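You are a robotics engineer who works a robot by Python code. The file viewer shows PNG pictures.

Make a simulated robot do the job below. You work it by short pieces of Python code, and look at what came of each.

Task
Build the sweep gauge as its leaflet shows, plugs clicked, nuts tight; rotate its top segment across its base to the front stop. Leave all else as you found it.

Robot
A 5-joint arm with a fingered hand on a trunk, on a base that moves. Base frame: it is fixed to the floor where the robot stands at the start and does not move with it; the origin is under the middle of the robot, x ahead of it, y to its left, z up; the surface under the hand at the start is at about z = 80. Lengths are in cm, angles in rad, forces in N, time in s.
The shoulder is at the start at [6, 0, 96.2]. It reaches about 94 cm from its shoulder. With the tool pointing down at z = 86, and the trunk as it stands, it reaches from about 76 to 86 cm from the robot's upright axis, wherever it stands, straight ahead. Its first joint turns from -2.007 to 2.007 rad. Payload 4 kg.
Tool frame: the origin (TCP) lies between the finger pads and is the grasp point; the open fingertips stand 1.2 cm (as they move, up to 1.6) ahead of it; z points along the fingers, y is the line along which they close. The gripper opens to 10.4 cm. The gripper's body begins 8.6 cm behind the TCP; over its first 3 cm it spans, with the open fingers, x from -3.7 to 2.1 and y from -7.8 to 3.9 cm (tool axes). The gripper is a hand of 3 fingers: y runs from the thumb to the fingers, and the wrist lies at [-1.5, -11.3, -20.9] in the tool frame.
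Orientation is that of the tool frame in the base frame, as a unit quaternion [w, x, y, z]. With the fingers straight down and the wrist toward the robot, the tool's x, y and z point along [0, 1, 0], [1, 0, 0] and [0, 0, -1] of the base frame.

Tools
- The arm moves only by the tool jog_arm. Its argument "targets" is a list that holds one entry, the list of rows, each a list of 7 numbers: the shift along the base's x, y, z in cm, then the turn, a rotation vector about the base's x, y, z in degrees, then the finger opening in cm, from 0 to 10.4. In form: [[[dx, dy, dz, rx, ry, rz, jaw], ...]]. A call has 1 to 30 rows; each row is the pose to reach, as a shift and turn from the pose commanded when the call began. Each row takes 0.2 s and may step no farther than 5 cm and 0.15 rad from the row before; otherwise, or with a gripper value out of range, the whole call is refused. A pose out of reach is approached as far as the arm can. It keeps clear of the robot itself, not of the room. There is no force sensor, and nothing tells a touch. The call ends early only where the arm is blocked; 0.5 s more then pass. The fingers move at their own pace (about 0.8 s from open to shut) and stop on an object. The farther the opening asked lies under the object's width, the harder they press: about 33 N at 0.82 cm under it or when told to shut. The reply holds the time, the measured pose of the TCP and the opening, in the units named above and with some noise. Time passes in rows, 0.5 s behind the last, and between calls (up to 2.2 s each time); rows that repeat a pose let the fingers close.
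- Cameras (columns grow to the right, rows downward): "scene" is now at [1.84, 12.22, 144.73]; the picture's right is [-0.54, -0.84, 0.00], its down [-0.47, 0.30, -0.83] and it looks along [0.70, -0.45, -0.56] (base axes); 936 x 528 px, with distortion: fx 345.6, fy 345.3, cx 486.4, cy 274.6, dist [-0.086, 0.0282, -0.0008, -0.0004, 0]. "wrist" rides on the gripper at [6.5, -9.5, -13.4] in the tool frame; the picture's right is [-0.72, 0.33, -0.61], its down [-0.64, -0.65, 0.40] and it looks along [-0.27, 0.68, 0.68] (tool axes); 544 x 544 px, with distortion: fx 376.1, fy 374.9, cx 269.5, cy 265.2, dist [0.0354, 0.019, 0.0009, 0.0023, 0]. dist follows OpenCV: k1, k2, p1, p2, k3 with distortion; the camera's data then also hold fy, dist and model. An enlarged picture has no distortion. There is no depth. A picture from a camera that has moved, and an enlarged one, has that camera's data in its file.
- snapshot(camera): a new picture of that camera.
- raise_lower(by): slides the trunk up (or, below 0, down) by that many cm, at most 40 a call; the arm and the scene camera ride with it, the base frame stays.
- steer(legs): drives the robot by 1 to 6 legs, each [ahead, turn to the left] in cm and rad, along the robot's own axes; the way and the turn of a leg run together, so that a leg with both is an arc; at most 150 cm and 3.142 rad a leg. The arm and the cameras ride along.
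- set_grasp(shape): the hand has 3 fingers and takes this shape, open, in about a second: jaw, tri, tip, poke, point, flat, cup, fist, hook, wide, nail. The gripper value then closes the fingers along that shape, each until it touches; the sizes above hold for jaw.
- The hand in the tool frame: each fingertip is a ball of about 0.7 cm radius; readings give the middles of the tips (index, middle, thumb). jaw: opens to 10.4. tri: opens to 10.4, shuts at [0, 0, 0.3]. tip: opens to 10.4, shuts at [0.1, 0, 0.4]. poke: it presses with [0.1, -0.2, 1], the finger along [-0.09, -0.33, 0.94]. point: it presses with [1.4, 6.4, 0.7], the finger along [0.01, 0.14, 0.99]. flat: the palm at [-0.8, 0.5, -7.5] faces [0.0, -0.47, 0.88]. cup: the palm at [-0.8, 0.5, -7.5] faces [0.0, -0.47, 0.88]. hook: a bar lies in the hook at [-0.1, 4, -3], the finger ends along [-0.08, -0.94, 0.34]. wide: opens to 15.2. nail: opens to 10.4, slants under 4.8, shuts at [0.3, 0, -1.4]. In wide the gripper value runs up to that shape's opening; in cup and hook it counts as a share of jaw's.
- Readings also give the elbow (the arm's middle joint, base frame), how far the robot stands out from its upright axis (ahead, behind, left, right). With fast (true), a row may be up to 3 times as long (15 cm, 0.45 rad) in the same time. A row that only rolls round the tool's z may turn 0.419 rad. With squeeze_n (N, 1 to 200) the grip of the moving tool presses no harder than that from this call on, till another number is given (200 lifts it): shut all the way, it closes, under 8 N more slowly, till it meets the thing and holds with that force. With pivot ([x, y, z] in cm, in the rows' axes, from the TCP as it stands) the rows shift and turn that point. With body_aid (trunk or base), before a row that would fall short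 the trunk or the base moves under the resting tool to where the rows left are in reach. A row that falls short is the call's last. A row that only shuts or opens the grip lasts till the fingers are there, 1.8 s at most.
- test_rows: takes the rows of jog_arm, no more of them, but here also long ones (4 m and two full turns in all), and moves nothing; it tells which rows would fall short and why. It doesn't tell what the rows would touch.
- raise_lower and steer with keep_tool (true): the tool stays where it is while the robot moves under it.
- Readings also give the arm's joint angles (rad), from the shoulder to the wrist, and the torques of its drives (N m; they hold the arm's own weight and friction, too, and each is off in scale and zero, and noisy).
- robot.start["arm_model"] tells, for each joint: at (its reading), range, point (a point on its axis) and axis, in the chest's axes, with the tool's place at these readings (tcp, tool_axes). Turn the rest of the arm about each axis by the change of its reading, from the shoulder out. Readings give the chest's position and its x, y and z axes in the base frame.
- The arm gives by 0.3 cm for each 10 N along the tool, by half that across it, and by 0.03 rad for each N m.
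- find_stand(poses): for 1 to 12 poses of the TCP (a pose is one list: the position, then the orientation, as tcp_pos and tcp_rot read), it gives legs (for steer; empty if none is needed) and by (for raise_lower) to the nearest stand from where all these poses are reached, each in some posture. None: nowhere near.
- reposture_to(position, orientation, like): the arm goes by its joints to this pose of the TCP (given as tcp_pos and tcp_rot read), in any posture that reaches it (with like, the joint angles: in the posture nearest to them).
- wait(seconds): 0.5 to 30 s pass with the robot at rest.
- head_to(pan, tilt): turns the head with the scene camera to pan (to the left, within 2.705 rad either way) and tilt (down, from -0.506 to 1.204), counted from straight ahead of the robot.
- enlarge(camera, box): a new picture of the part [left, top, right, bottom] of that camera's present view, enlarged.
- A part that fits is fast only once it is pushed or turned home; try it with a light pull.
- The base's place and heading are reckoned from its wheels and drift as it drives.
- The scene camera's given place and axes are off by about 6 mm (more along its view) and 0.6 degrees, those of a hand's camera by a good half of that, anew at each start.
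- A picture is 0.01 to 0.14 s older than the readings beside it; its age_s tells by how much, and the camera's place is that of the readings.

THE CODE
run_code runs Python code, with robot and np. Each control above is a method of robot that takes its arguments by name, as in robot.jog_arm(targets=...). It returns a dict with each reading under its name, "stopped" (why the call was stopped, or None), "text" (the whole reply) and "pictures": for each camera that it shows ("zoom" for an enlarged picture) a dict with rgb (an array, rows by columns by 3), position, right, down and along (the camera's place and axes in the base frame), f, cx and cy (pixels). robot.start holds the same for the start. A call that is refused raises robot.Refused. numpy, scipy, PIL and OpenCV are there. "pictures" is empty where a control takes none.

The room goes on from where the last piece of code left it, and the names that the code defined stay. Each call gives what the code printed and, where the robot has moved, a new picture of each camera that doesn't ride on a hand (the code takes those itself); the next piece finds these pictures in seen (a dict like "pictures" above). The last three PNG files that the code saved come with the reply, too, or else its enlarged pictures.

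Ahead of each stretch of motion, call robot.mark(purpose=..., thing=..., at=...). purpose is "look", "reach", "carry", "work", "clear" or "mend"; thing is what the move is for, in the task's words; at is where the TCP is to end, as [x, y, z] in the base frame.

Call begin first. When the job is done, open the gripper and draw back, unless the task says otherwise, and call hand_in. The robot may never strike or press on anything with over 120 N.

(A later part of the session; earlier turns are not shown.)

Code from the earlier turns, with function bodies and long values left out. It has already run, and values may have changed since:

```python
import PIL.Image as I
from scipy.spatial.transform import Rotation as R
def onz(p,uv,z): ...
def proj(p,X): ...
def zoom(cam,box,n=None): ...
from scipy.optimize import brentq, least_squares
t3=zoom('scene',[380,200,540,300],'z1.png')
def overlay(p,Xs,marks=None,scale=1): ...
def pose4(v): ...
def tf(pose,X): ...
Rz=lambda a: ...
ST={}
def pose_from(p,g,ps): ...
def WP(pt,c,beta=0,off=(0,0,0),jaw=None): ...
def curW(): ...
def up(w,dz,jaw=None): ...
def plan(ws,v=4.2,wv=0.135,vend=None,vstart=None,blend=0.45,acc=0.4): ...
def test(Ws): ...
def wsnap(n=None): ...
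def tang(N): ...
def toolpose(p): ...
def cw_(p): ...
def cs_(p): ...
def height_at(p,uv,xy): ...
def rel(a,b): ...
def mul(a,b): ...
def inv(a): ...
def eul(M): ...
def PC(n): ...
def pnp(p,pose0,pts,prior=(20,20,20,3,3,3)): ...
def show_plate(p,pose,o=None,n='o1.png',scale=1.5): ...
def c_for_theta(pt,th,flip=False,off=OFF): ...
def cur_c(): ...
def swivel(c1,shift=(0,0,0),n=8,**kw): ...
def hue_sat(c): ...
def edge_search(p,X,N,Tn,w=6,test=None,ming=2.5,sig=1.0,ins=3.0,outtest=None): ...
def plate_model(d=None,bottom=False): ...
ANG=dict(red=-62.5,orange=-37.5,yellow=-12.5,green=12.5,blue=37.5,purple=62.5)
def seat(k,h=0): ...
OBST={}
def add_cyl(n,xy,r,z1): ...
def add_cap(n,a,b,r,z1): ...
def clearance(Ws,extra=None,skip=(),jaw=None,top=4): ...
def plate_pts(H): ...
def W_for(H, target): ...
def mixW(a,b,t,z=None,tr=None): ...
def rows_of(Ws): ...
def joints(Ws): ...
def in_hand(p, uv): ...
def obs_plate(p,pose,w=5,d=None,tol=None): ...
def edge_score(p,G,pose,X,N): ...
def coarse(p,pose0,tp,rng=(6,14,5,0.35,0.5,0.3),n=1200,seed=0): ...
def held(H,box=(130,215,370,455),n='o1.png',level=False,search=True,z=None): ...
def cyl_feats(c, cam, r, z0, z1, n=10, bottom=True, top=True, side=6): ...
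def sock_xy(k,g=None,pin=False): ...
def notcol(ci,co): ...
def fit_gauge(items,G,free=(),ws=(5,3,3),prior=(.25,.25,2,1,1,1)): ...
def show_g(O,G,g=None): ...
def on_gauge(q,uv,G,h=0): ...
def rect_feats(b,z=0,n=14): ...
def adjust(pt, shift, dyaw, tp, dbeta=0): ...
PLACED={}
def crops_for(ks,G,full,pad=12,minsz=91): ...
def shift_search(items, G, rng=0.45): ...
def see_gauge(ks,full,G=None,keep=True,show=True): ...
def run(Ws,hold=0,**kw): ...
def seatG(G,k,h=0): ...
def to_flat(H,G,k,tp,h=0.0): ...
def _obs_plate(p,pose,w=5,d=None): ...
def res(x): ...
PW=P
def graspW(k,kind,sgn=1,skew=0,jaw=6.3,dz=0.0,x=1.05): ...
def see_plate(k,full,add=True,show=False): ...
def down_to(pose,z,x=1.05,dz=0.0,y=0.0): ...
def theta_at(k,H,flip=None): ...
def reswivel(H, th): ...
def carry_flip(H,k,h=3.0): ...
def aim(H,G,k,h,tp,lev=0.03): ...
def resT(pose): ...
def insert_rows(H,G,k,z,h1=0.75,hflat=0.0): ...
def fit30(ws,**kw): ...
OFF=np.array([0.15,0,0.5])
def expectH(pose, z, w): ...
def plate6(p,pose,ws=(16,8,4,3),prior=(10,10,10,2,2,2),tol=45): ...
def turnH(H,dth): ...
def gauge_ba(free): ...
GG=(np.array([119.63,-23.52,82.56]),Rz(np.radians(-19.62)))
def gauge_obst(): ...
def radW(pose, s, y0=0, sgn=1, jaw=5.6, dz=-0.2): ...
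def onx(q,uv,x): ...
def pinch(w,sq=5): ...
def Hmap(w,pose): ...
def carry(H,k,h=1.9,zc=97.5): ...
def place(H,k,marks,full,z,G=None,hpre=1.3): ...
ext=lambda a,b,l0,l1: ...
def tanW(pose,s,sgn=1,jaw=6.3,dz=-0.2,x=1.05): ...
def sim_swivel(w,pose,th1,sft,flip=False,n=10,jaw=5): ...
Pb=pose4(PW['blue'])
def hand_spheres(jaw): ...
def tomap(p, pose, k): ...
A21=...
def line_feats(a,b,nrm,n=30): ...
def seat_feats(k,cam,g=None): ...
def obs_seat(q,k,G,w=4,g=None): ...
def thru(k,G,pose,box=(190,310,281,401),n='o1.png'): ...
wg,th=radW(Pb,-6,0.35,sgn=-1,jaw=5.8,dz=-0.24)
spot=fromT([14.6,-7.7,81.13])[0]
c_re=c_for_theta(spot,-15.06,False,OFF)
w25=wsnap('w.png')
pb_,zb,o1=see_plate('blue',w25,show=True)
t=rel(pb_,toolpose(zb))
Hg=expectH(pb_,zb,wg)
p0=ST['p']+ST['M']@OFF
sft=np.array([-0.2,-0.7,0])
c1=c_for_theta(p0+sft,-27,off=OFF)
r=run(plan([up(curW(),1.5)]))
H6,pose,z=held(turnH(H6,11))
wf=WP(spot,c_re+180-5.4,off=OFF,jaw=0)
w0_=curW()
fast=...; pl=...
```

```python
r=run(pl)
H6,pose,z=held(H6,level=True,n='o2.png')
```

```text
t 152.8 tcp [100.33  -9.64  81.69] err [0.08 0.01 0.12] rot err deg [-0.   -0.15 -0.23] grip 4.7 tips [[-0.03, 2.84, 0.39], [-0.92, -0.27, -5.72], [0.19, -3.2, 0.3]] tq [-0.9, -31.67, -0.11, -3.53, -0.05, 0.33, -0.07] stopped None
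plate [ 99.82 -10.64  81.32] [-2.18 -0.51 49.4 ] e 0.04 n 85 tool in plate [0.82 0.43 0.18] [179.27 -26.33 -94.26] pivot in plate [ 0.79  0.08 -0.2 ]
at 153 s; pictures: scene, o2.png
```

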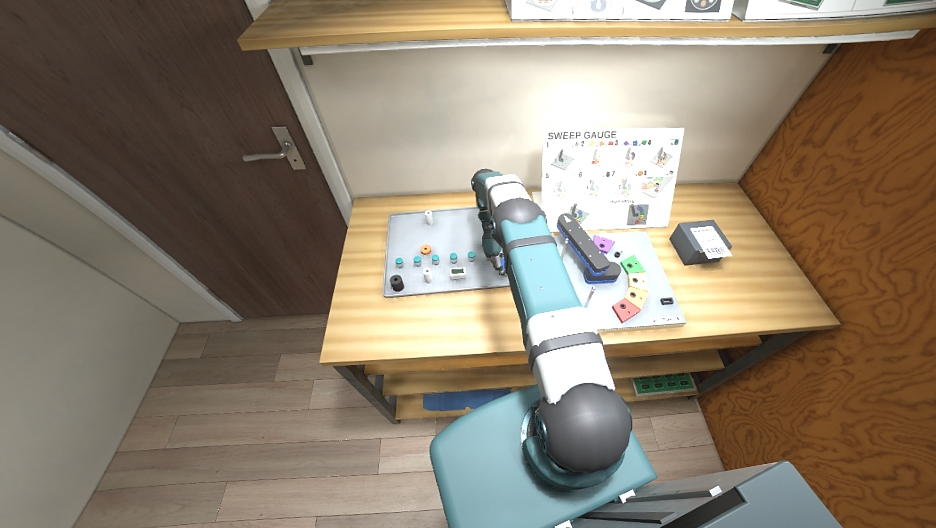

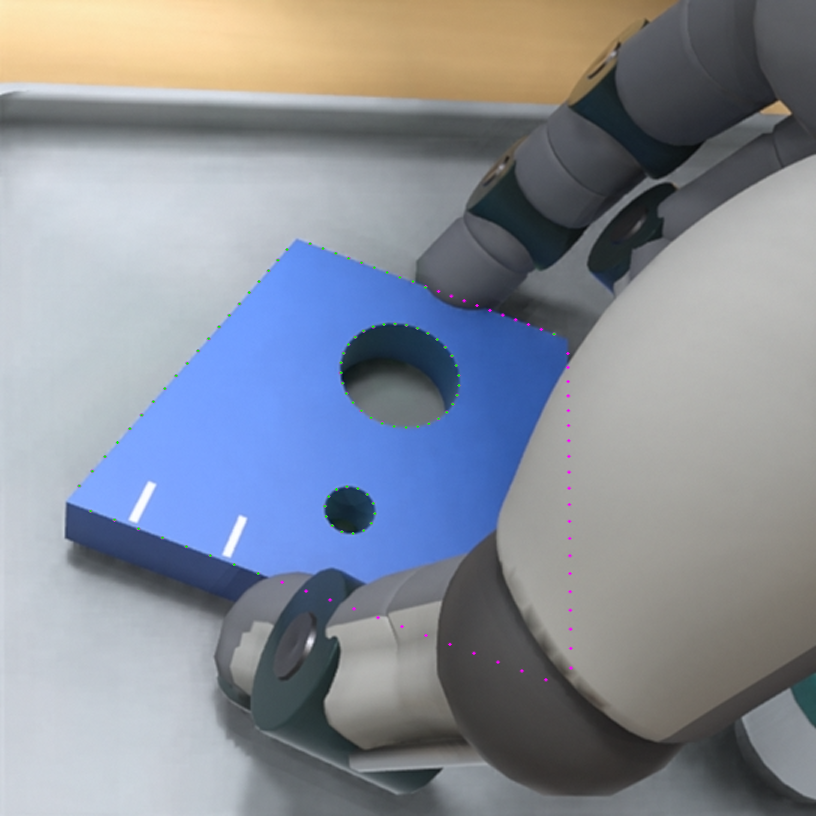

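```python
PW['blue']=np.array([99.82,-10.64,81.35,np.radians(49.4)])
wg,th=radW(pose4(PW['blue']),0,0,jaw=5.6,dz=-0.22); print(th)
robot.mark(purpose='reach',thing='blue scale plate',at=wg[:3].tolist())
wo=curW(); wo[5]=5.6; r=run([wo],hold=1)
w0_=curW(); wt=up(wg,2.0)
pl,fast=fit30([mixW(w0_,wt,0,87,0.03),mixW(w0_,wt,0.5,90.5,0.5),mixW(w0_,wt,1,87,0.95),wt],vend=0.8); clearance(pl); joints(pl); print(len(pl),min(tf((w[:3],pose_from(w[:3],w[3],w[4])),hand_spheres(5.6)[0])[:,2].min() for w in pl[2:-3]))
r=run(pl,**({'fast':True} if fast else {}))
w26=wsnap('w.png'); pb_,zb,o1=see_plate('blue',w26,show=True); t=rel(pb_,toolpose(zb)); print('pivot in plate',tf(t,[OFF])[0],eul(t[1]))
```

```text
-15.916097254329554
t 153.9 tcp [100.32  -9.64  81.67] err [0.07 0.01 0.1 ] rot err deg [-0.   -0.15 -0.23] grip 5.48 tips [[0.01, 3.38, 0.37], [-0.92, -0.27, -5.72], [0.14, -3.57, 0.24]] tq [-0.15, -32.11, 0.08, -3.64, -0.05, 0.48, -0.06] stopped None
clear: [('rimF', (2.4, 26, 0)), ('plug6', (3.3, 0, 9)), ('rimR', (4.0, 26, 6)), ('roller1', (4.6, 14, 7))]
q min [ 0.15  0.64  0.78 -0.49 -2.38] max [0.3  1.38 2.18 1.76 0.44] D 38.8..67.1
27 85.489484624366
t 159.7 tcp [100.73  -9.93  83.6 ] err [0.02 0.1  0.03] rot err deg [-0.15 -0.05 -0.03] grip 5.54 tips [[0.01, 3.38, 0.37], [-0.89, -0.35, -4.64], [0.01, -3.57, 0.31]] tq [0.29, -22.36, -0.31, -1.81, -0.04, -0.71, -0.06] stopped None
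blue seen-map [ 0.02  0.13 -0.05] [-0.22  0.11 -0.72] e 0.09 n 63 tool by picture - cmd [ 0.06  0.04 -0.03]
pivot in plate [ 1.   -0.09  1.8 ] [179.98 -15.86  90.75]
at 160 s; pictures: scene, w.png, o1.png
```

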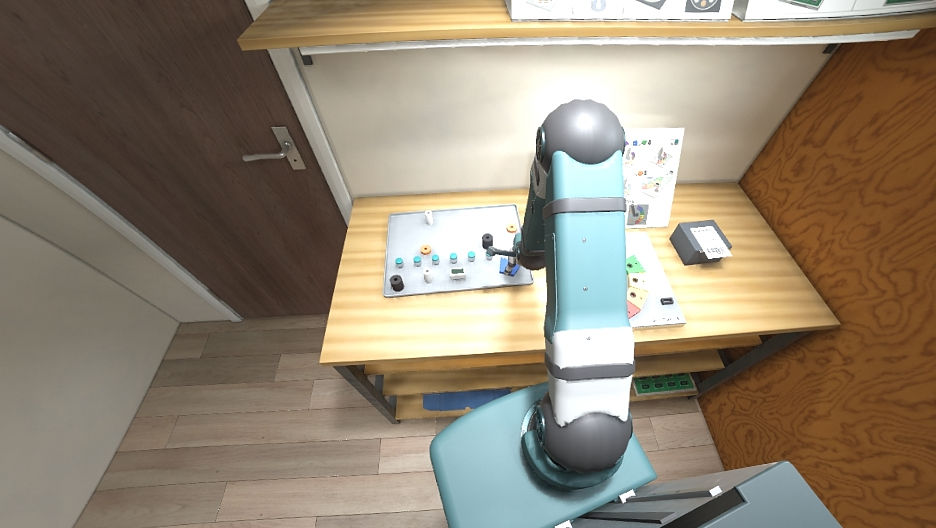

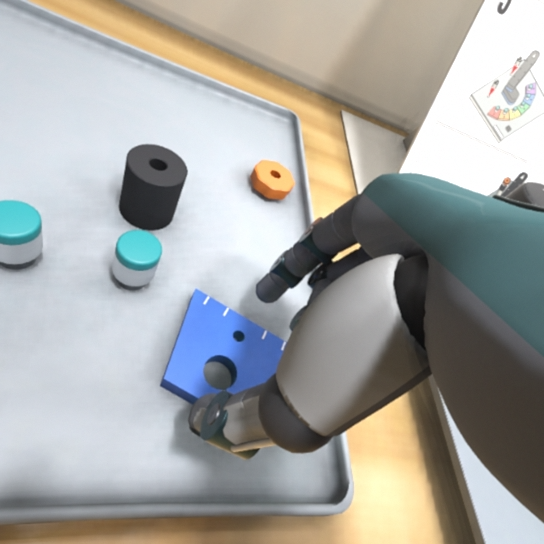

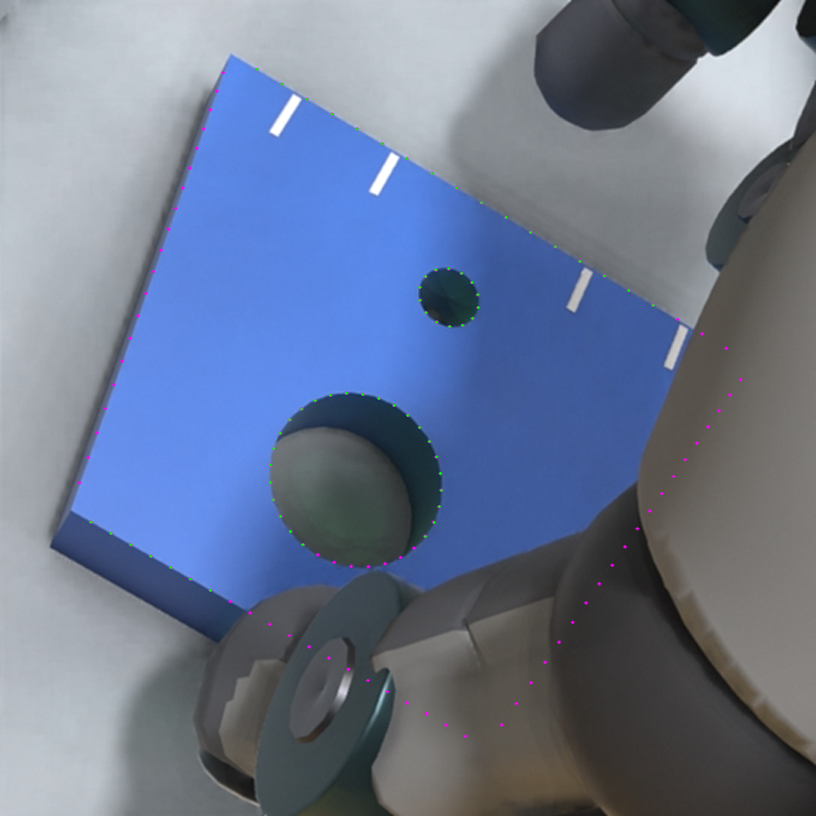

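```python
A26={n:cw_(zoom('wrist',b)) for n,b in dict(plug5=[0,188,91,279],plug6=[92,214,183,305],roller1=[105,138,201,234],nut1=[228,135,319,226]).items()}
wg[:2]+=(pb_[1]@np.array([0.03,0.08,0]))[:2]
Hg=expectH(pb_,zb,wg); r=pinch(wg); H6,pose,z=held(Hg,n=None)
assert 4.3<r['grip_width']<5 and tf(inv(H6),[OFF])[0][2]<-0.13
robot.mark(purpose='carry',thing='blue scale plate',at=seatG(GG,'blue')[0].tolist())
pl=carry(H6,'blue'); r=run(pl)
w27=wsnap('w.png'); H6,pose,z=held(H6)
I.fromarray(np.vstack([np.hstack([A26['plug5']['rgb'],A26['plug6']['rgb']]),np.hstack([A26['roller1']['rgb'],A26['nut1']['rgb']])]).astype('uint8')).save('o3.png')
```

```text
t 161.9 tcp [100.74 -10.04  81.71] err [ 0.07 -0.08  0.14] rot err deg [-0.4  -0.08 -0.08] grip 4.61 tips [[0.03, 2.93, 0.37], [-0.91, -0.34, -5.18], [0.05, -3.21, 0.37]] tq [-0.16, -23.12, 0.08, -1.62, 0.0, -0.7, -0.03] stopped None
plate [ 99.81 -10.51  81.18] [-0.27  0.09 48.58] e 0.10 n 67 tool in plate [ 1.04 -0.33  0.29] [-179.88  -15.86   90.79] pivot in plate [ 1.03 -0.05 -0.15]
   tilt at target [-1.54 -0.02 -0.  ]
clear: [('plug6', (2.1, 0, 26)), ('lower', (2.1, 15, 1)), ('rimR', (2.5, 0, 41)), ('rimF', (2.8, 0, 0))]
q min [ 0.3   0.39  1.86 -0.49  0.4 ] max [ 0.86  0.82  2.23 -0.04  0.44] D 37.3..47.6
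t 165.6 tcp [131.7  -19.98  85.69] err [ 0.03 -0.01 -0.05] rot err deg [ 0.02  0.03 -0.23] grip 4.61 tips [[0.03, 2.93, 0.37], [-0.9, -0.37, -5.63], [0.05, -3.21, 0.37]] tq [-0.88, -26.02, -0.15, -3.27, -0.01, -0.63, 0.04] stopped None
plate [130.6  -20.13  85.25] [-1.72  0.42 17.68] e 0.07 n 67 tool in plate [ 1.05 -0.33  0.25] [179.81 -16.07  90.9 ] pivot in plate [ 1.04 -0.05 -0.19]
at 166 s; pictures: scene, w.png, o1.png, o3.png
```

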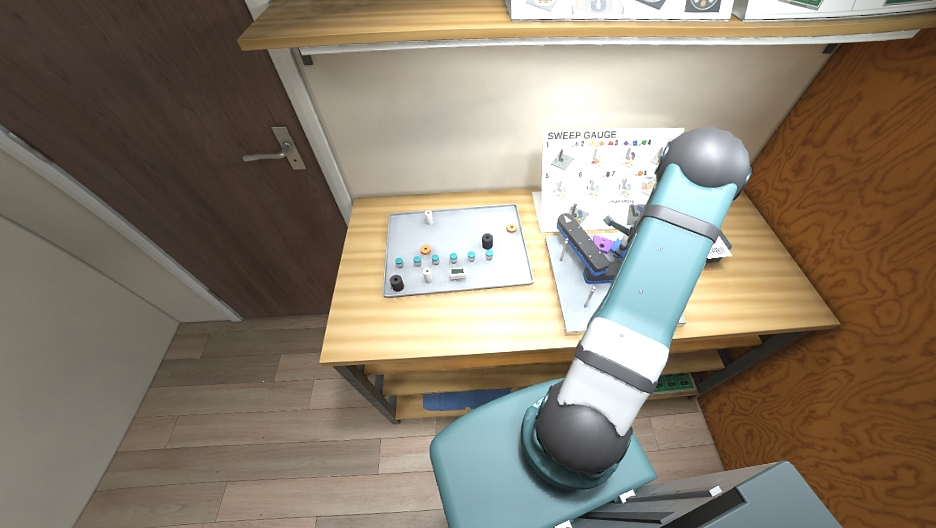

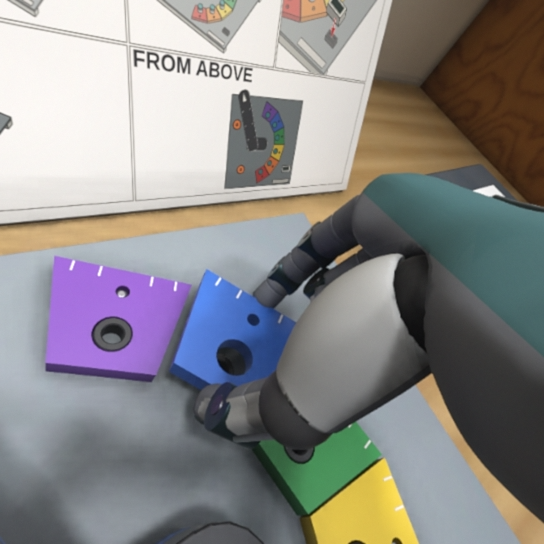

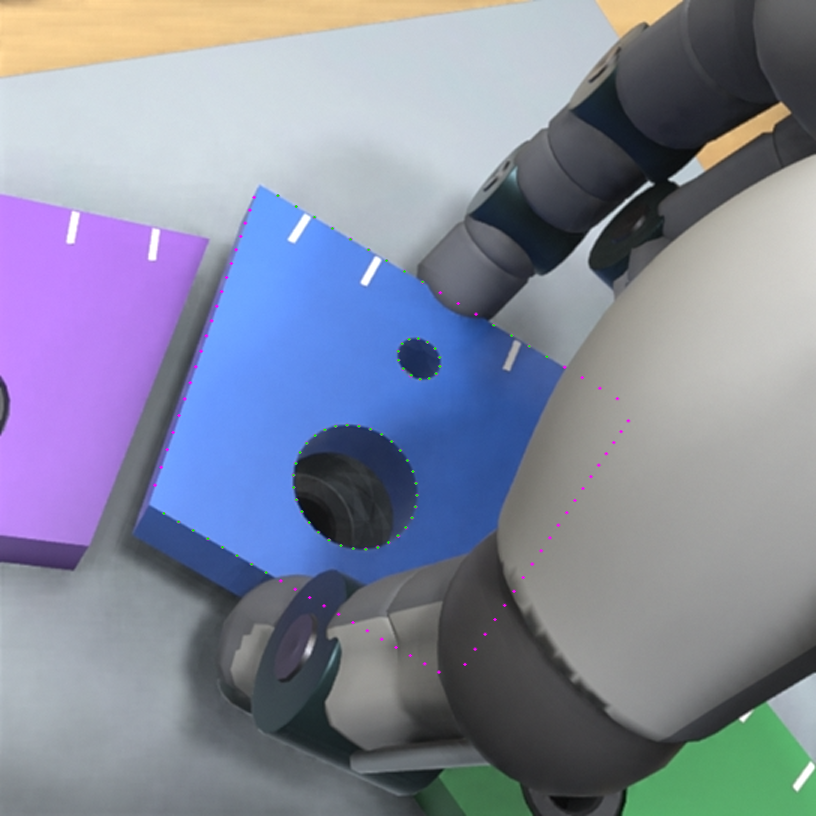

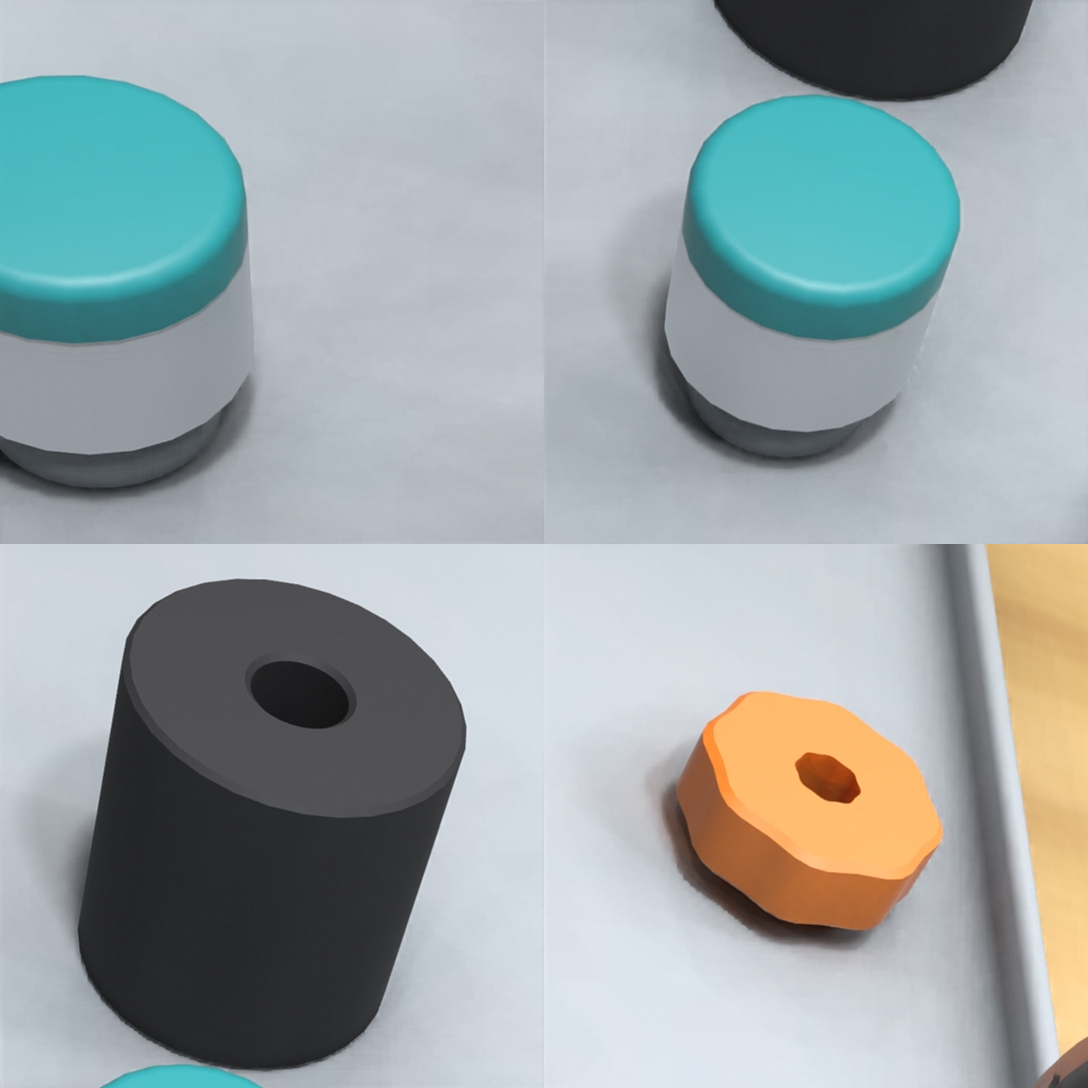

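```python
mk=['top purple','plate purple','plate green','plate yellow','edge rear','edge right']
G27=see_gauge(mk,w27,keep=False); pt,sh,dy=aim(H6,G27,'blue',1.3,toolpose(z)); thru('blue',G27,pose)
zp=crops_for(['plate purple'],G27,w27)[0][0]; pp,e,sd,o=plate6(cw_(zp),mul(G27,PLACED['purple']),ws=(4,3),prior=(.1,.1,3,1,1,.02)); t=rel(mul(G27,PLACED['purple']),pp); print('purple off',t[0],eul(t[1]),e)
```

```text
gauge [119.61 -23.53  82.48] [ -0.    -0.04 -19.58] e 0.57 n [24, 117, 41, 47, 36, 13] sd [0.031, 0.046, 0.022, 0.002, 0.005, 0.011]
in seat axes: hole [-0.01 -0.18  1.78] pin hole [-0.01 -0.19  1.77] angles [-1.7   0.45 -0.24]
purple off [ 0.04  0.02 -0.07] [ 0.09  0.01 -1.37] 0.08001366341378298
at 166 s; pictures: o1.png
```

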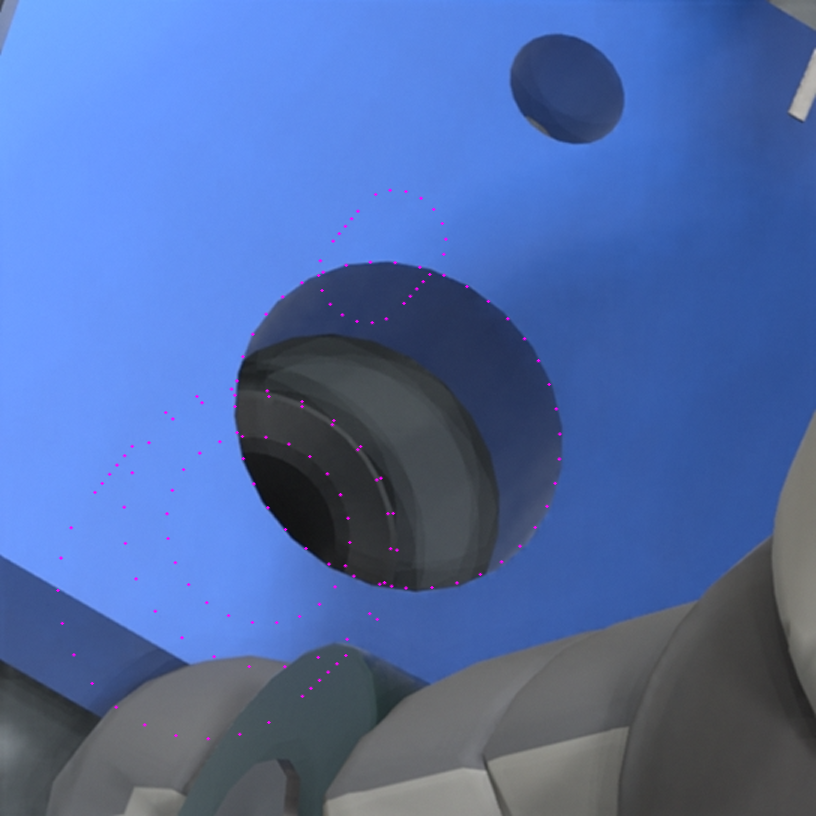

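```python
PLACED['purple']=mul(PLACED['purple'],(np.array([0.04,0.02,0]),Rz(np.radians(-1.37))))
H6,G28,z=place(H6,'blue',mk,w27,z,G27)
```

```text
gauge [119.62 -23.55  82.43] [ -0.02  -0.16 -19.5 ] e 0.41 n [24, 126, 41, 48, 36, 13] sd [0.036, 0.051, 0.023, 0.002, 0.005, 0.012]
in seat axes: hole [-0.01 -0.18  1.81] pin hole [-0.01 -0.19  1.79] angles [-1.61  0.53 -0.32]
t 166.3 tcp [131.76 -19.69  85.15] err [ 0.14  0.11 -0.07] rot err deg [-0.08 -0.11 -0.07] grip 4.61 tips [[0.03, 2.93, 0.37], [-0.9, -0.37, -5.63], [-0.07, -3.16, 0.25]] tq [-0.64, -26.65, -0.24, -3.19, -0.05, -0.6, -0.01] stopped None
plate [130.6  -19.81  84.83] [-1.84  0.28 18.08] e 0.07 n 67 tool in plate [ 1.04 -0.33  0.25] [179.81 -16.08  90.9 ] pivot in plate [ 1.04 -0.05 -0.19]
gauge [119.64 -23.46  82.45] [  0.    -0.17 -19.49] e 0.39 n [24, 123, 45, 36, 36, 13] sd [0.036, 0.052, 0.022, 0.002, 0.005, 0.012]
in seat axes: hole [0.04 0.06 1.38] pin hole [0.04 0.06 1.36] angles [-1.74  0.42  0.06]
t 166.9 tcp [131.85 -20.01  85.17] err [ 0.25 -0.14  0.03] rot err deg [-0.19 -0.05  0.01] grip 4.61 tips [[0.03, 2.93, 0.37], [-0.9, -0.37, -5.63], [0.1, -3.27, 0.21]] tq [-0.28, -26.21, -0.18, -3.32, -0.03, -0.73, -0.02] stopped None
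plate [130.72 -19.97  84.79] [-1.92  0.24 18.  ] e 0.06 n 67 tool in plate [ 1.05 -0.33  0.25] [179.81 -16.06  90.9 ] pivot in plate [ 1.04 -0.05 -0.19]
gauge [119.73 -23.45  82.44] [  0.    -0.22 -19.54] e 0.43 n [24, 126, 43, 43, 36, 13] sd [0.035, 0.051, 0.023, 0.002, 0.005, 0.012]
in seat axes: hole [ 0.02 -0.11  1.33] pin hole [ 0.02 -0.1   1.31] angles [-1.79  0.41  0.04]
t 167.4 tcp [131.78 -19.8   85.22] err [ 0.23 -0.02  0.11] rot err deg [-0.3  -0.08  0.04] grip 4.61 tips [[0.03, 2.93, 0.37], [-0.9, -0.37, -5.63], [0.1, -3.27, 0.21]] tq [-0.25, -27.31, -0.14, -2.94, -0.03, -0.66, 0.0] stopped None
plate [130.53 -19.93  84.65] [-1.96  0.31 18.05] e 0.07 n 67 tool in plate [ 1.05 -0.33  0.25] [179.8  -16.04  90.9 ] pivot in plate [ 1.04 -0.05 -0.19]
gauge [119.63 -23.47  82.34] [ -0.09  -0.23 -19.51] e 0.41 n [24, 126, 43, 43, 36, 13] sd [0.035, 0.05, 0.023, 0.002, 0.005, 0.012]
in seat axes: hole [-0.05 -0.04  1.31] pin hole [-0.05 -0.04  1.29] angles [-1.74  0.43  0.07]
t 169.3 tcp [131.58 -19.88  83.8 ] err [-0.01 -0.13 -0.01] rot err deg [-0.25 -0.17  0.1 ] grip 4.61 tips [[0.03, 2.93, 0.37], [-0.95, -0.17, -5.66], [0.05, -3.09, 0.21]] tq [0.41, -25.29, -0.2, -2.34, -0.06, -0.32, -0.06] stopped None
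plate [130.71 -19.94  83.42] [-0.08  0.13 18.79] e 0.07 n 80 tool in plate [ 0.99 -0.28  0.29] [-179.95  -14.23   90.05] pivot in plate [ 0.99 -0.01 -0.16]
gauge [119.76 -23.44  82.45] [ -0.12  -0.2  -19.58] e 0.43 n [24, 126, 42, 44, 36, 1] sd [0.039, 0.061, 0.024, 0.003, 0.006, 0.012]
in seat axes: hole [-0.02 -0.03 -0.03] pin hole [-0.02  0.   -0.04] angles [0.14 0.2  0.86]
at 169 s; pictures: scene, w.png, o1.png
```

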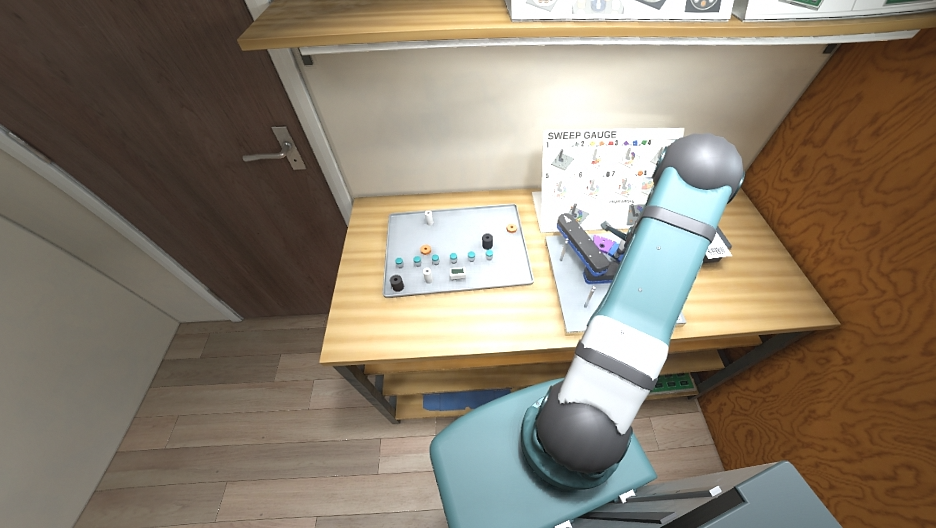

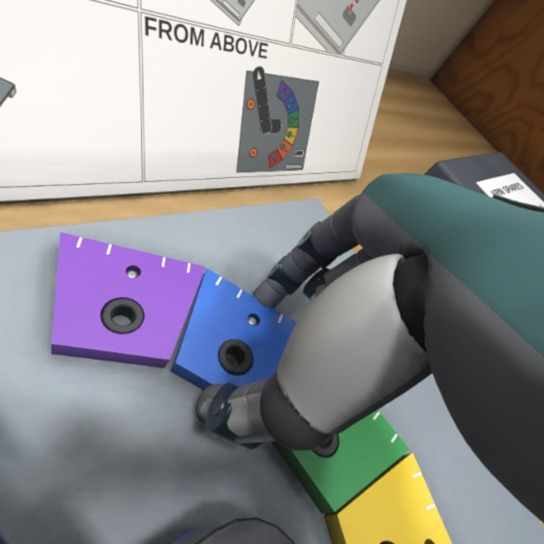

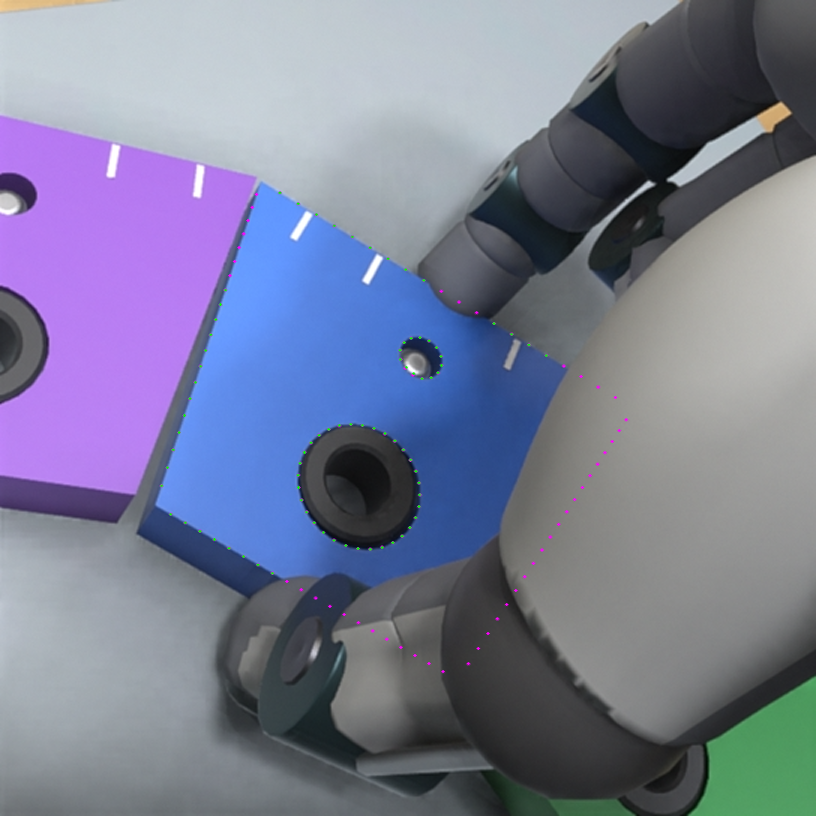

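```python
PLACED['blue']=mul(seatG((np.zeros(3),np.eye(3)),'blue'),(np.array([-0.02,-0.03,0]),Rz(np.radians(0.86))))
ZT=80.37
def arc_pts(c,r,z,cam,near=True,n=14,span=0.85):
    d=np.arctan2(cam[1]-c[1],cam[0]-c[0])+(0 if near else np.pi); a=d+np.linspace(-1,1,n)*span*np.pi/2
    N=np.c_[np.cos(a),np.sin(a),0*a]; return np.array([c[0],c[1],z])+r*N,N,tang(N)
def cat(A): return [np.vstack([a[i] for a in A]) for i in range(3)]
PG=dict(r=1.05,h=2.75,hc=0.6,hb=1.85,f=0.17,rd=0.9)
def plug_feats(cam,g=None,dark=False):
    # origin: middle of the top face
    g=g or PG; c=(0,0); el=np.arctan2(cam[2],np.hypot(cam[0],cam[1]))
    A=[cyl_feats(c,cam,g['r'],-g['hb'],-g['hc'],side=6,bottom=False,top=False),cyl_feats(c,cam,g['r'],-g['hc'],-g['f'],side=3,bottom=False,top=False),
       arc_pts(c,g['r'],-g['hc'],cam,n=18),arc_pts(c,g['r'],-g['hb'],cam,n=18)]
    X,N,T_=arc_pts(c,1,0,cam,near=False,n=22,span=0.95); v=cam-X; v/=np.linalg.norm(v,axis=1)[:,None]
    ph=np.arctan2(-np.sum(v*N,1),v[:,2]); X=N*(g['r']-g['f']+g['f']*np.cos(ph))[:,None]; X[:,2]=-g['f']+g['f']*np.sin(ph); A.append((X,N,T_))
    if dark: A.append(arc_pts(c,g['rd'],-g['h'],cam,n=10,span=0.5))
    return cat(A)
def fit_free(items,feat,g0,free,poses,ws=(14,6,3,3),test=None,zfix=None):
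    # items: (picture, index of pose); poses: xyz of upright things
    x=np.r_[[g0[k] for k in free],np.array(poses,float).ravel()]; nf=len(free)
    def un(x):
        g={**g0,**dict(zip(free,x[:nf]))}; P=x[nf:].reshape(-1,3).copy()
        if zfix is not None: P[:,2]=zfix(g)
        return g,P
    for w in ws:
        g,P=un(x); O=[]
        for q,i in items:
            cam=np.array(q['position'])-P[i]; X,N,T_=feat(cam,g); uv,n,ok=edge_search(q,X+P[i],N,T_,w=w,test=test,ming=1.0,ins=2)
            if ok.any(): ok[ok]&=~in_hand(q,uv[ok])
            O.append((q,i,cam,ok,uv,n))
        def f(x):
            g,P=un(x); return np.concatenate([np.sum((proj(q,feat(cam,g)[0][ok]+P[i])-uv[ok])*n[ok],1) for q,i,cam,ok,uv,n in O]+[(x[nf:]-np.array(poses,float).ravel())/1.0])
        s=least_squares(f,x,loss='cauchy',f_scale=1.0); x=s.x
    g,P=un(x); print({k:round(float(v),3) for k,v in g.items()},P.round(3).tolist(),'e',np.median(np.abs(s.fun)).round(2))
    return g,P,[overlay(q,[feat(cam,g)[0]+P[i]],uv[ok]) for q,i,cam,ok,uv,n in O]
p6=onz(A26['plug6'],[[281,185]],83.1)[0]; print(p6)
g,P,ims=fit_free([(A26['plug6'],0),(A21['plug3'],1),(A21['plug4'],2)],lambda cam,g:plug_feats(cam,g,False),PG,['r','hc','hb','f'],[p6,[81.8,0.19,83.1],[86.7,-1.35,83.1]],zfix=lambda g:83.1)
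I.fromarray(np.hstack(ims)).save('o1.png'); PG.update({k:float(v) for k,v in g.items()})
print(height_at(A26['plug6'],[236,456],P[0][:2]+0.9*np.array([-0.55,-0.83])))
zoom('scene',[650,135,690,170],'z1.png')
```

```text
[96.73 -4.3  83.1 ]
{'r': 1.035, 'h': 2.75, 'hc': 0.597, 'hb': 2.001, 'f': 0.108, 'rd': 0.9} [[96.76, -4.354, 83.1], [81.83, 0.194, 83.1], [86.767, -1.316, 83.1]] e 0.63
80.43189612971459
at 169 s; pictures: o1.png, z1.png
```

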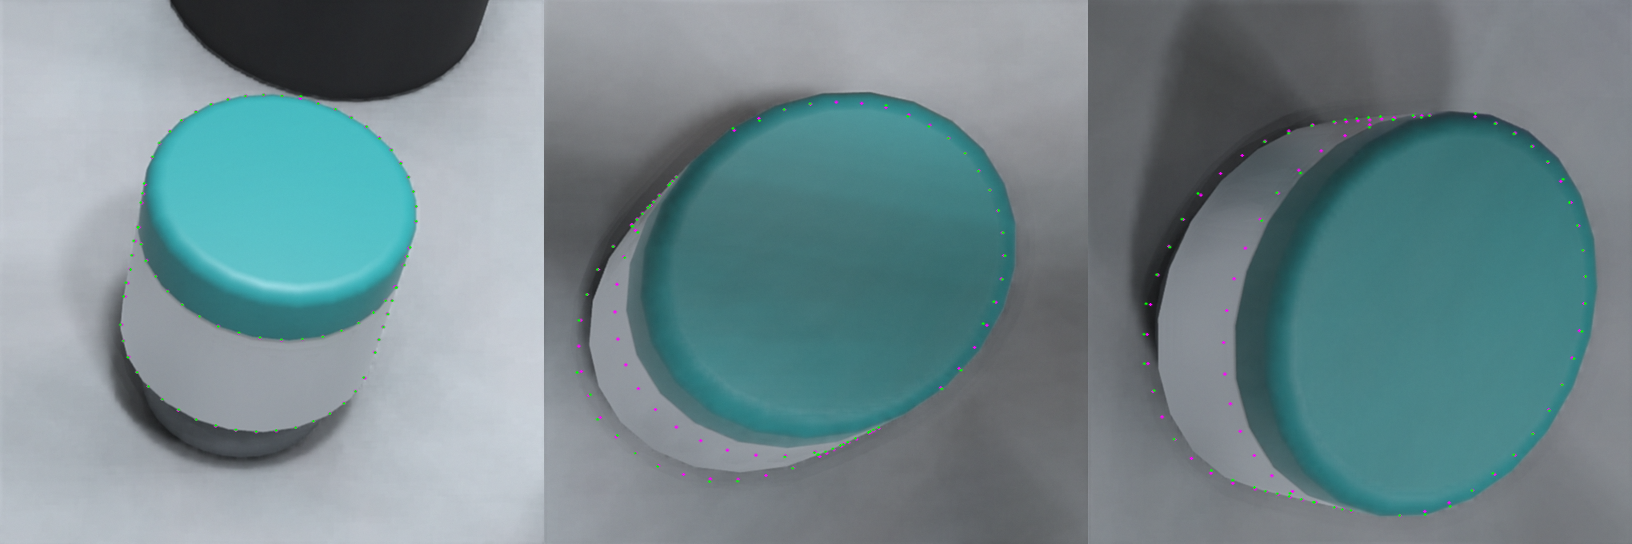

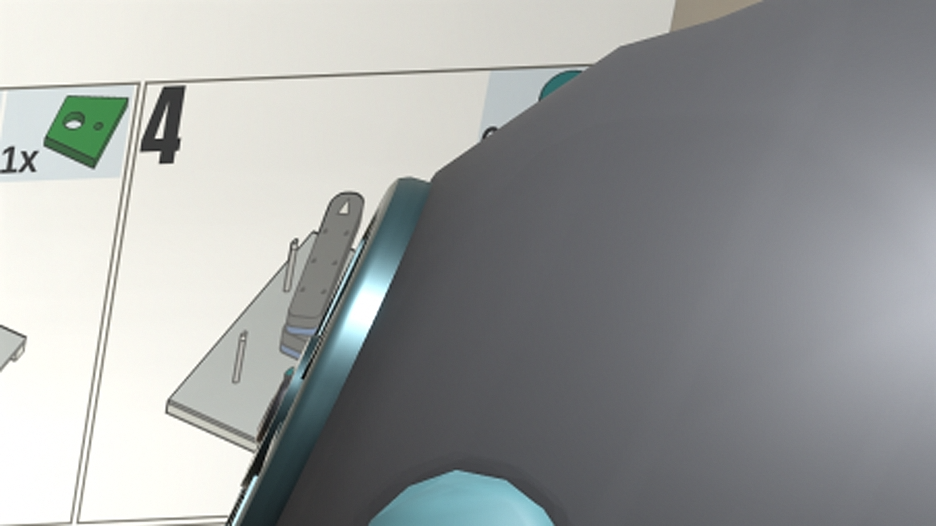

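```python
def teal(c):
    h,s=hue_sat(c); return s>0.25 and abs((h-183+180)%360-180)<22
def plug_groups(cam,g=None):
    g=g or PG; c=(0,0)
    X,N,T_=arc_pts(c,1,0,cam,near=False,n=26,span=0.98); v=cam-X; v/=np.linalg.norm(v,axis=1)[:,None]
    ph=np.arctan2(-np.sum(v*N,1),v[:,2]); X=N*(g['r']-g['f']+g['f']*np.cos(ph))[:,None]; X[:,2]=-g['f']+g['f']*np.sin(ph)
    tt=lambda a,b:teal(a) and not teal(b) and not(b.max()<60 and False)
    gr=lambda a,b:hue_sat(a)[1]<0.2 and a.mean()>70 and not teal(b)
    return [((X,N,T_),tt),(cyl_feats(c,cam,g['r'],-g['hc'],-g['f'],side=3,bottom=False,top=False),tt),(arc_pts(c,g['r'],-g['hc'],cam,n=22),lambda a,b:teal(a) and not teal(b) and b.mean()>70),
            (cyl_feats(c,cam,g['r'],-g['hb'],-g['hc'],side=6,bottom=False,top=False),gr),(arc_pts(c,g['r'],-g['hb'],cam,n=18),lambda a,b:gr(a,b) and np.abs(a-b).max()>8)]
HMASK=[True]
def obs_groups(q,groups,pose,w,g=None,mask=None):
    cam=tf(inv(pose),[q['position']])[0]; O=[]
    for (X,N,T_),t in groups(cam,g):
        uv,n,ok=edge_search(q,tf(pose,X),N@pose[1].T,T_@pose[1].T,w=w,test=t,ming=1.0,ins=3)
        if ok.any(): ok[ok]&=~(mask or in_hand)(q,uv[ok])
        O.append((ok,uv,n))
    return cam,[np.concatenate([o[i] for o in O]) for i in range(3)]
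def feats_of(groups,cam,g=None): return np.vstack([a[0][0] for a in groups(cam,g)])
def fit_thing(q,groups,pose,ws=(30,12,5,3),prior=(.01,.01,.01,1,1,1),g=None,free=(),mask=None,show=None):
    g=dict(g); x=np.r_[np.zeros(6),[g[k] for k in free]]
    mk=lambda x:((pose[0]+x[3:6],R.from_rotvec(np.radians(x[:3])).as_matrix()@pose[1]),{**g,**dict(zip(free,x[6:]))})
    for w in ws:
        P_,gg=mk(x); cam,(ok,uv,n)=obs_groups(q,groups,P_,w,gg,mask)
        def f(x):
            P_,gg=mk(x); return np.r_[np.sum((proj(q,tf(P_,feats_of(groups,cam,gg)[ok]))-uv[ok])*n[ok],1)/0.8,x[:6]/np.array(prior)]
        s=least_squares(f,x,loss='cauchy',f_scale=max(1.0,w/4)); x=s.x
    P_,gg=mk(x); sd=np.sqrt(np.diag(np.linalg.inv(s.jac.T@s.jac+1e-9*np.eye(len(x))))); e=np.median(np.abs(s.fun[:-6]))*.8
    fit_thing.im=overlay(q,[tf(P_,feats_of(groups,cam,gg))],uv[ok],1.3); fit_thing.info=(e,int(ok.sum()),sd)
    if show: I.fromarray(fit_thing.im).save(show)
    return P_,gg
E3=np.eye(3); ims=[]
for q,p in((A26['plug6'],P[0]),(A21['plug3'],P[1]),(A21['plug4'],P[2]),(A26['plug5'],np.array([91.75,-2.85,83.1]))):
    P_,gg=fit_thing(q,plug_groups,(p,E3),g=PG,free=('hc','hb','f')); print(P_[0],{k:round(float(v),3) for k,v in gg.items()},fit_thing.info); ims.append(fit_thing.im)
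I.fromarray(np.hstack(ims[:3])).save('o1.png')
```

```text
[96.73 -4.43 83.24] {'r': 1.035, 'h': 2.75, 'hc': 0.608, 'hb': 1.999, 'f': 0.168, 'rd': 0.9} (np.float64(0.2307515008243325), 82, array([0.01, 0.01, 0.01, 0.01, 0.02, 0.05, 0.04, 0.04, 0.06]))
[81.83  0.21 83.76] {'r': 1.035, 'h': 2.75, 'hc': 0.942, 'hb': 2.314, 'f': 0.627, 'rd': 0.9} (np.float64(0.2748711654354596), 75, array([0.01, 0.01, 0.01, 0.  , 0.01, 0.19, 0.19, 0.19, 0.22]))
[86.74 -1.32 83.44] {'r': 1.035, 'h': 2.75, 'hc': 0.661, 'hb': 2.04, 'f': 0.271, 'rd': 0.9} (np.float64(0.350126417177398), 79, array([0.01, 0.01, 0.01, 0.01, 0.  , 0.08, 0.07, 0.07, 0.09]))
[91.81 -2.96 83.33] {'r': 1.035, 'h': 2.75, 'hc': 0.597, 'hb': 1.984, 'f': 0.184, 'rd': 0.9} (np.float64(0.15464315978017987), 52, array([0.01, 0.01, 0.01, 0.  , 0.06, 0.07, 0.05, 0.05, 0.06]))
at 169 s; pictures: none, as the robot has not moved
```

```python
PG.update(hc=0.6,hb=2.0,f=0.17,h=2.9); ZP=83.27
t5=zoom('scene',[380,225,530,305]); PLUG={}
for i,uv in enumerate([[150,320],[246,311],[341,303],[435,295],[530,287],[623,279]]):
    X=onz(cs_(t3),[uv],ZP)[0]; P_,_=fit_thing(cs_(t3),plug_groups,(X,E3),g=PG,ws=(5,3),prior=(.01,.01,.01,1,1,.005)); PLUG[i+1]=P_[0]; add_cyl('plug%d'%(i+1),P_[0],1.05,ZP); print(i+1,P_[0],fit_thing.info[:2])
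for n,uv,zt_,rr in [('spacer2',[298,374],84.55,1.05),('roller1',[613,198],84.1,1.65),('roller2',[133,417],84.1,1.65),('nut1',[739,143],81.9,1.7),('display',[458,371],83,2.3)]:
    X=onz(cs_(t3),[uv],zt_)[0]; add_cyl(n,X,rr,zt_); print(n,X)
dc=onz(cs_(t3),[[458,371]],83)[0]; e=np.array([np.cos(-0.3),np.sin(-0.3),0]); add_cap('display',dc-1.1*e,dc+1.1*e,1.5,83)
def cylW(top,th,depth,jaw):
    pt=np.array(top)-[0,0,depth]; c=c_for_theta(pt,th,False,OFF); pt=pt+0.13*np.array([np.cos(np.radians(c)),np.sin(np.radians(c)),0]); return WP(pt,c,off=OFF,jaw=jaw)
for i in PLUG:
    for th in((0,) if i<6 else (0,20,28,-28)): print(i,th,end=' '); clearance([cylW(PLUG[i],th,0.7,2.9)],skip=('plug%d'%i,),top=3)
def sockW(k,h=0,G=None): return tf(G or GG,[[*sock_xy(k),1.0+h]])[0]
prev=[]
for k in ['red','orange','yellow','green','blue','purple']:
    for th in(0,22): print(k,th,end=' '); clearance([cylW(sockW(k,2.0),th,0.7,2.9)],top=3)
    add_cyl('in '+k,sockW(k),1.05,sockW(k,2.0)[2])
for k in ANG: OBST.pop('in '+k)
```

```text
1 [71.97  3.34 83.27] (np.float64(0.11428416696850485), 81)
2 [76.91  1.79 83.27] (np.float64(0.08819366950012367), 80)
3 [81.85  0.23 83.27] (np.float64(0.10347903808268417), 78)
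4 [86.79 -1.32 83.27] (np.float64(0.1218250833090516), 81)
5 [91.73 -2.88 83.27] (np.float64(0.10528062977639574), 81)
6 [96.66 -4.43 83.27] (np.float64(0.1482240629491313), 84)
spacer2 [78.07 -4.54 84.55]
roller1 [98.19  0.37 84.1 ]
roller2 [69.46 -3.4  84.1 ]
nut1 [107.58   3.1   81.9 ]
display [86.09 -6.62 83.  ]
1 0 clear: [('roller2', (2.2, 0, 1)), ('plug2', (2.6, 0, 0)), ('rimL', (2.7, 0, 5))]
2 0 clear: [('spacer2', (1.1, 0, 1)), ('nut2', (1.6, 0, 5)), ('plug3', (2.7, 0, 0))]
3 0 clear: [('nut2', (1.0, 0, 5)), ('spacer2', (2.2, 0, 1)), ('display', (2.3, 0, 1))]
4 0 clear: [('display', (0.7, 0, 1)), ('plug5', (3.1, 0, 0)), ('plug3', (3.4, 0, 5))]
5 0 clear: [('display', (2.2, 0, 1)), ('plug6', (3.3, 0, 0)), ('roller1', (3.3, 0, 6))]
6 0 clear: [('roller1', (-0.6, 0, 6)), ('plug5', (3.8, 0, 5)), ('display', (6.6, 0, 1))]
6 20 clear: [('roller1', (0.5, 0, 6)), ('plug5', (2.2, 0, 6)), ('plug4', (6.3, 0, 7))]
6 28 clear: [('roller1', (1.1, 0, 5)), ('plug5', (1.6, 0, 6)), ('plug4', (5.3, 0, 7))]
6 -28 clear: [('roller1', (0.8, 0, 6)), ('plug5', (2.8, 0, 0)), ('display', (5.5, 0, 1))]
red 0 clear: [('lower', (4.7, 0, 7)), ('studF', (5.5, 0, 4)), ('top', (6.9, 0, 8))]
red 22 clear: [('lower', (2.6, 0, 7)), ('top', (3.0, 0, 8)), ('studF', (4.1, 0, 11))]
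orange 0 clear: [('in red', (0.6, 0, 1)), ('lower', (4.9, 0, 6)), ('studF', (6.1, 0, 15))]
orange 22 clear: [('in red', (0.9, 0, 1)), ('lower', (2.0, 0, 7)), ('top', (4.5, 0, 10))]
yellow 0 clear: [('in orange', (0.6, 0, 1)), ('lower', (3.5, 0, 1)), ('in red', (4.6, 0, 1))]
yellow 22 clear: [('in orange', (0.4, 0, 1)), ('studF', (2.7, 0, 15)), ('lower', (3.6, 0, 6))]
green 0 clear: [('in yellow', (1.2, 0, 1)), ('lower', (1.5, 0, 1)), ('top', (4.7, 0, 4))]
green 22 clear: [('in yellow', (0.6, 0, 1)), ('lower', (2.2, 0, 1)), ('top', (3.6, 0, 4))]
blue 0 clear: [('lower', (1.8, 0, 1)), ('in green', (2.2, 0, 1)), ('top', (3.9, 0, 4))]
blue 22 clear: [('in green', (1.3, 0, 0)), ('lower', (2.0, 0, 1)), ('top', (2.7, 0, 4))]
purple 0 clear: [('top', (1.9, 0, 4)), ('in blue', (3.0, 0, 0)), ('lower', (4.0, 0, 1))]
purple 22 clear: [('top', (0.8, 0, 4)), ('in blue', (1.9, 0, 0)), ('lower', (3.7, 0, 1))]
at 169 s; pictures: 391_zoom.png
```

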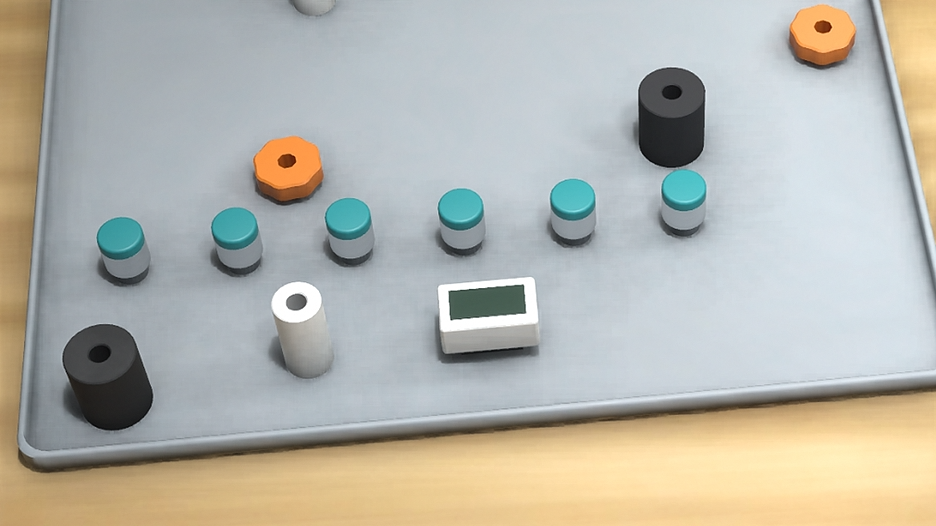

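```python
def to_tray(wg,pre,zc=96.5,lift=None):
    w0_=curW(); wt=up(wg,pre); a=mixW(w0_,wt,0,max(91,w0_[2]+3) if lift is None else lift,0.0); a[5]=w0_[5]
    pl,fast=fit30([a,mixW(w0_,wt,0.15,zc,0.3),mixW(w0_,wt,0.85,zc-1,1),up(wt,3.5),wt],vend=0.6); return pl
wg=cylW(PLUG[5],0,0.7,2.9)
robot.mark(purpose='clear',thing='blue scale plate',at=(ST['p']+[0,0,8]).tolist())
wo=curW(); wo[5]=5.2; r=run([wo],hold=1)
robot.mark(purpose='reach',thing='plug',at=wg[:3].tolist())
pl=to_tray(wg,2.0); clearance(pl,skip=('plug5',)); r=run(pl)
w29=wsnap('w.png'); z=zoom('wrist',[160,285,290,415],'z1.png')
zoom('scene',[560,220,700,335],'z2.png')
```

```text
t 170.6 tcp [131.57 -19.93  83.79] err [-0.02 -0.18 -0.02] rot err deg [-0.35 -0.1   0.11] grip 5.1 tips [[0.0, 3.23, 0.41], [-0.95, -0.17, -5.66], [-0.03, -3.37, 0.34]] tq [-0.39, -25.31, -0.04, -2.49, 0.0, -0.39, -0.06] stopped None
clear: [('lower', (1.9, 0, 1)), ('display', (2.9, 16, 0)), ('studR', (3.3, 5, 0)), ('plug6', (3.5, 16, 0))]
t 174.4 tcp [91.86 -2.8  85.12] err [-0.04 -0.03  0.05] rot err deg [ 0.11 -0.12  0.08] grip 3.05 tips [[-0.01, 2.08, 0.48], [-0.93, -0.44, -4.7], [-0.01, -2.13, 0.39]] tq [-0.27, -25.89, 0.0, -2.4, -0.04, -0.66, 0.03] stopped None
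at 174 s; pictures: scene, w.png, z1.png, z2.png
```

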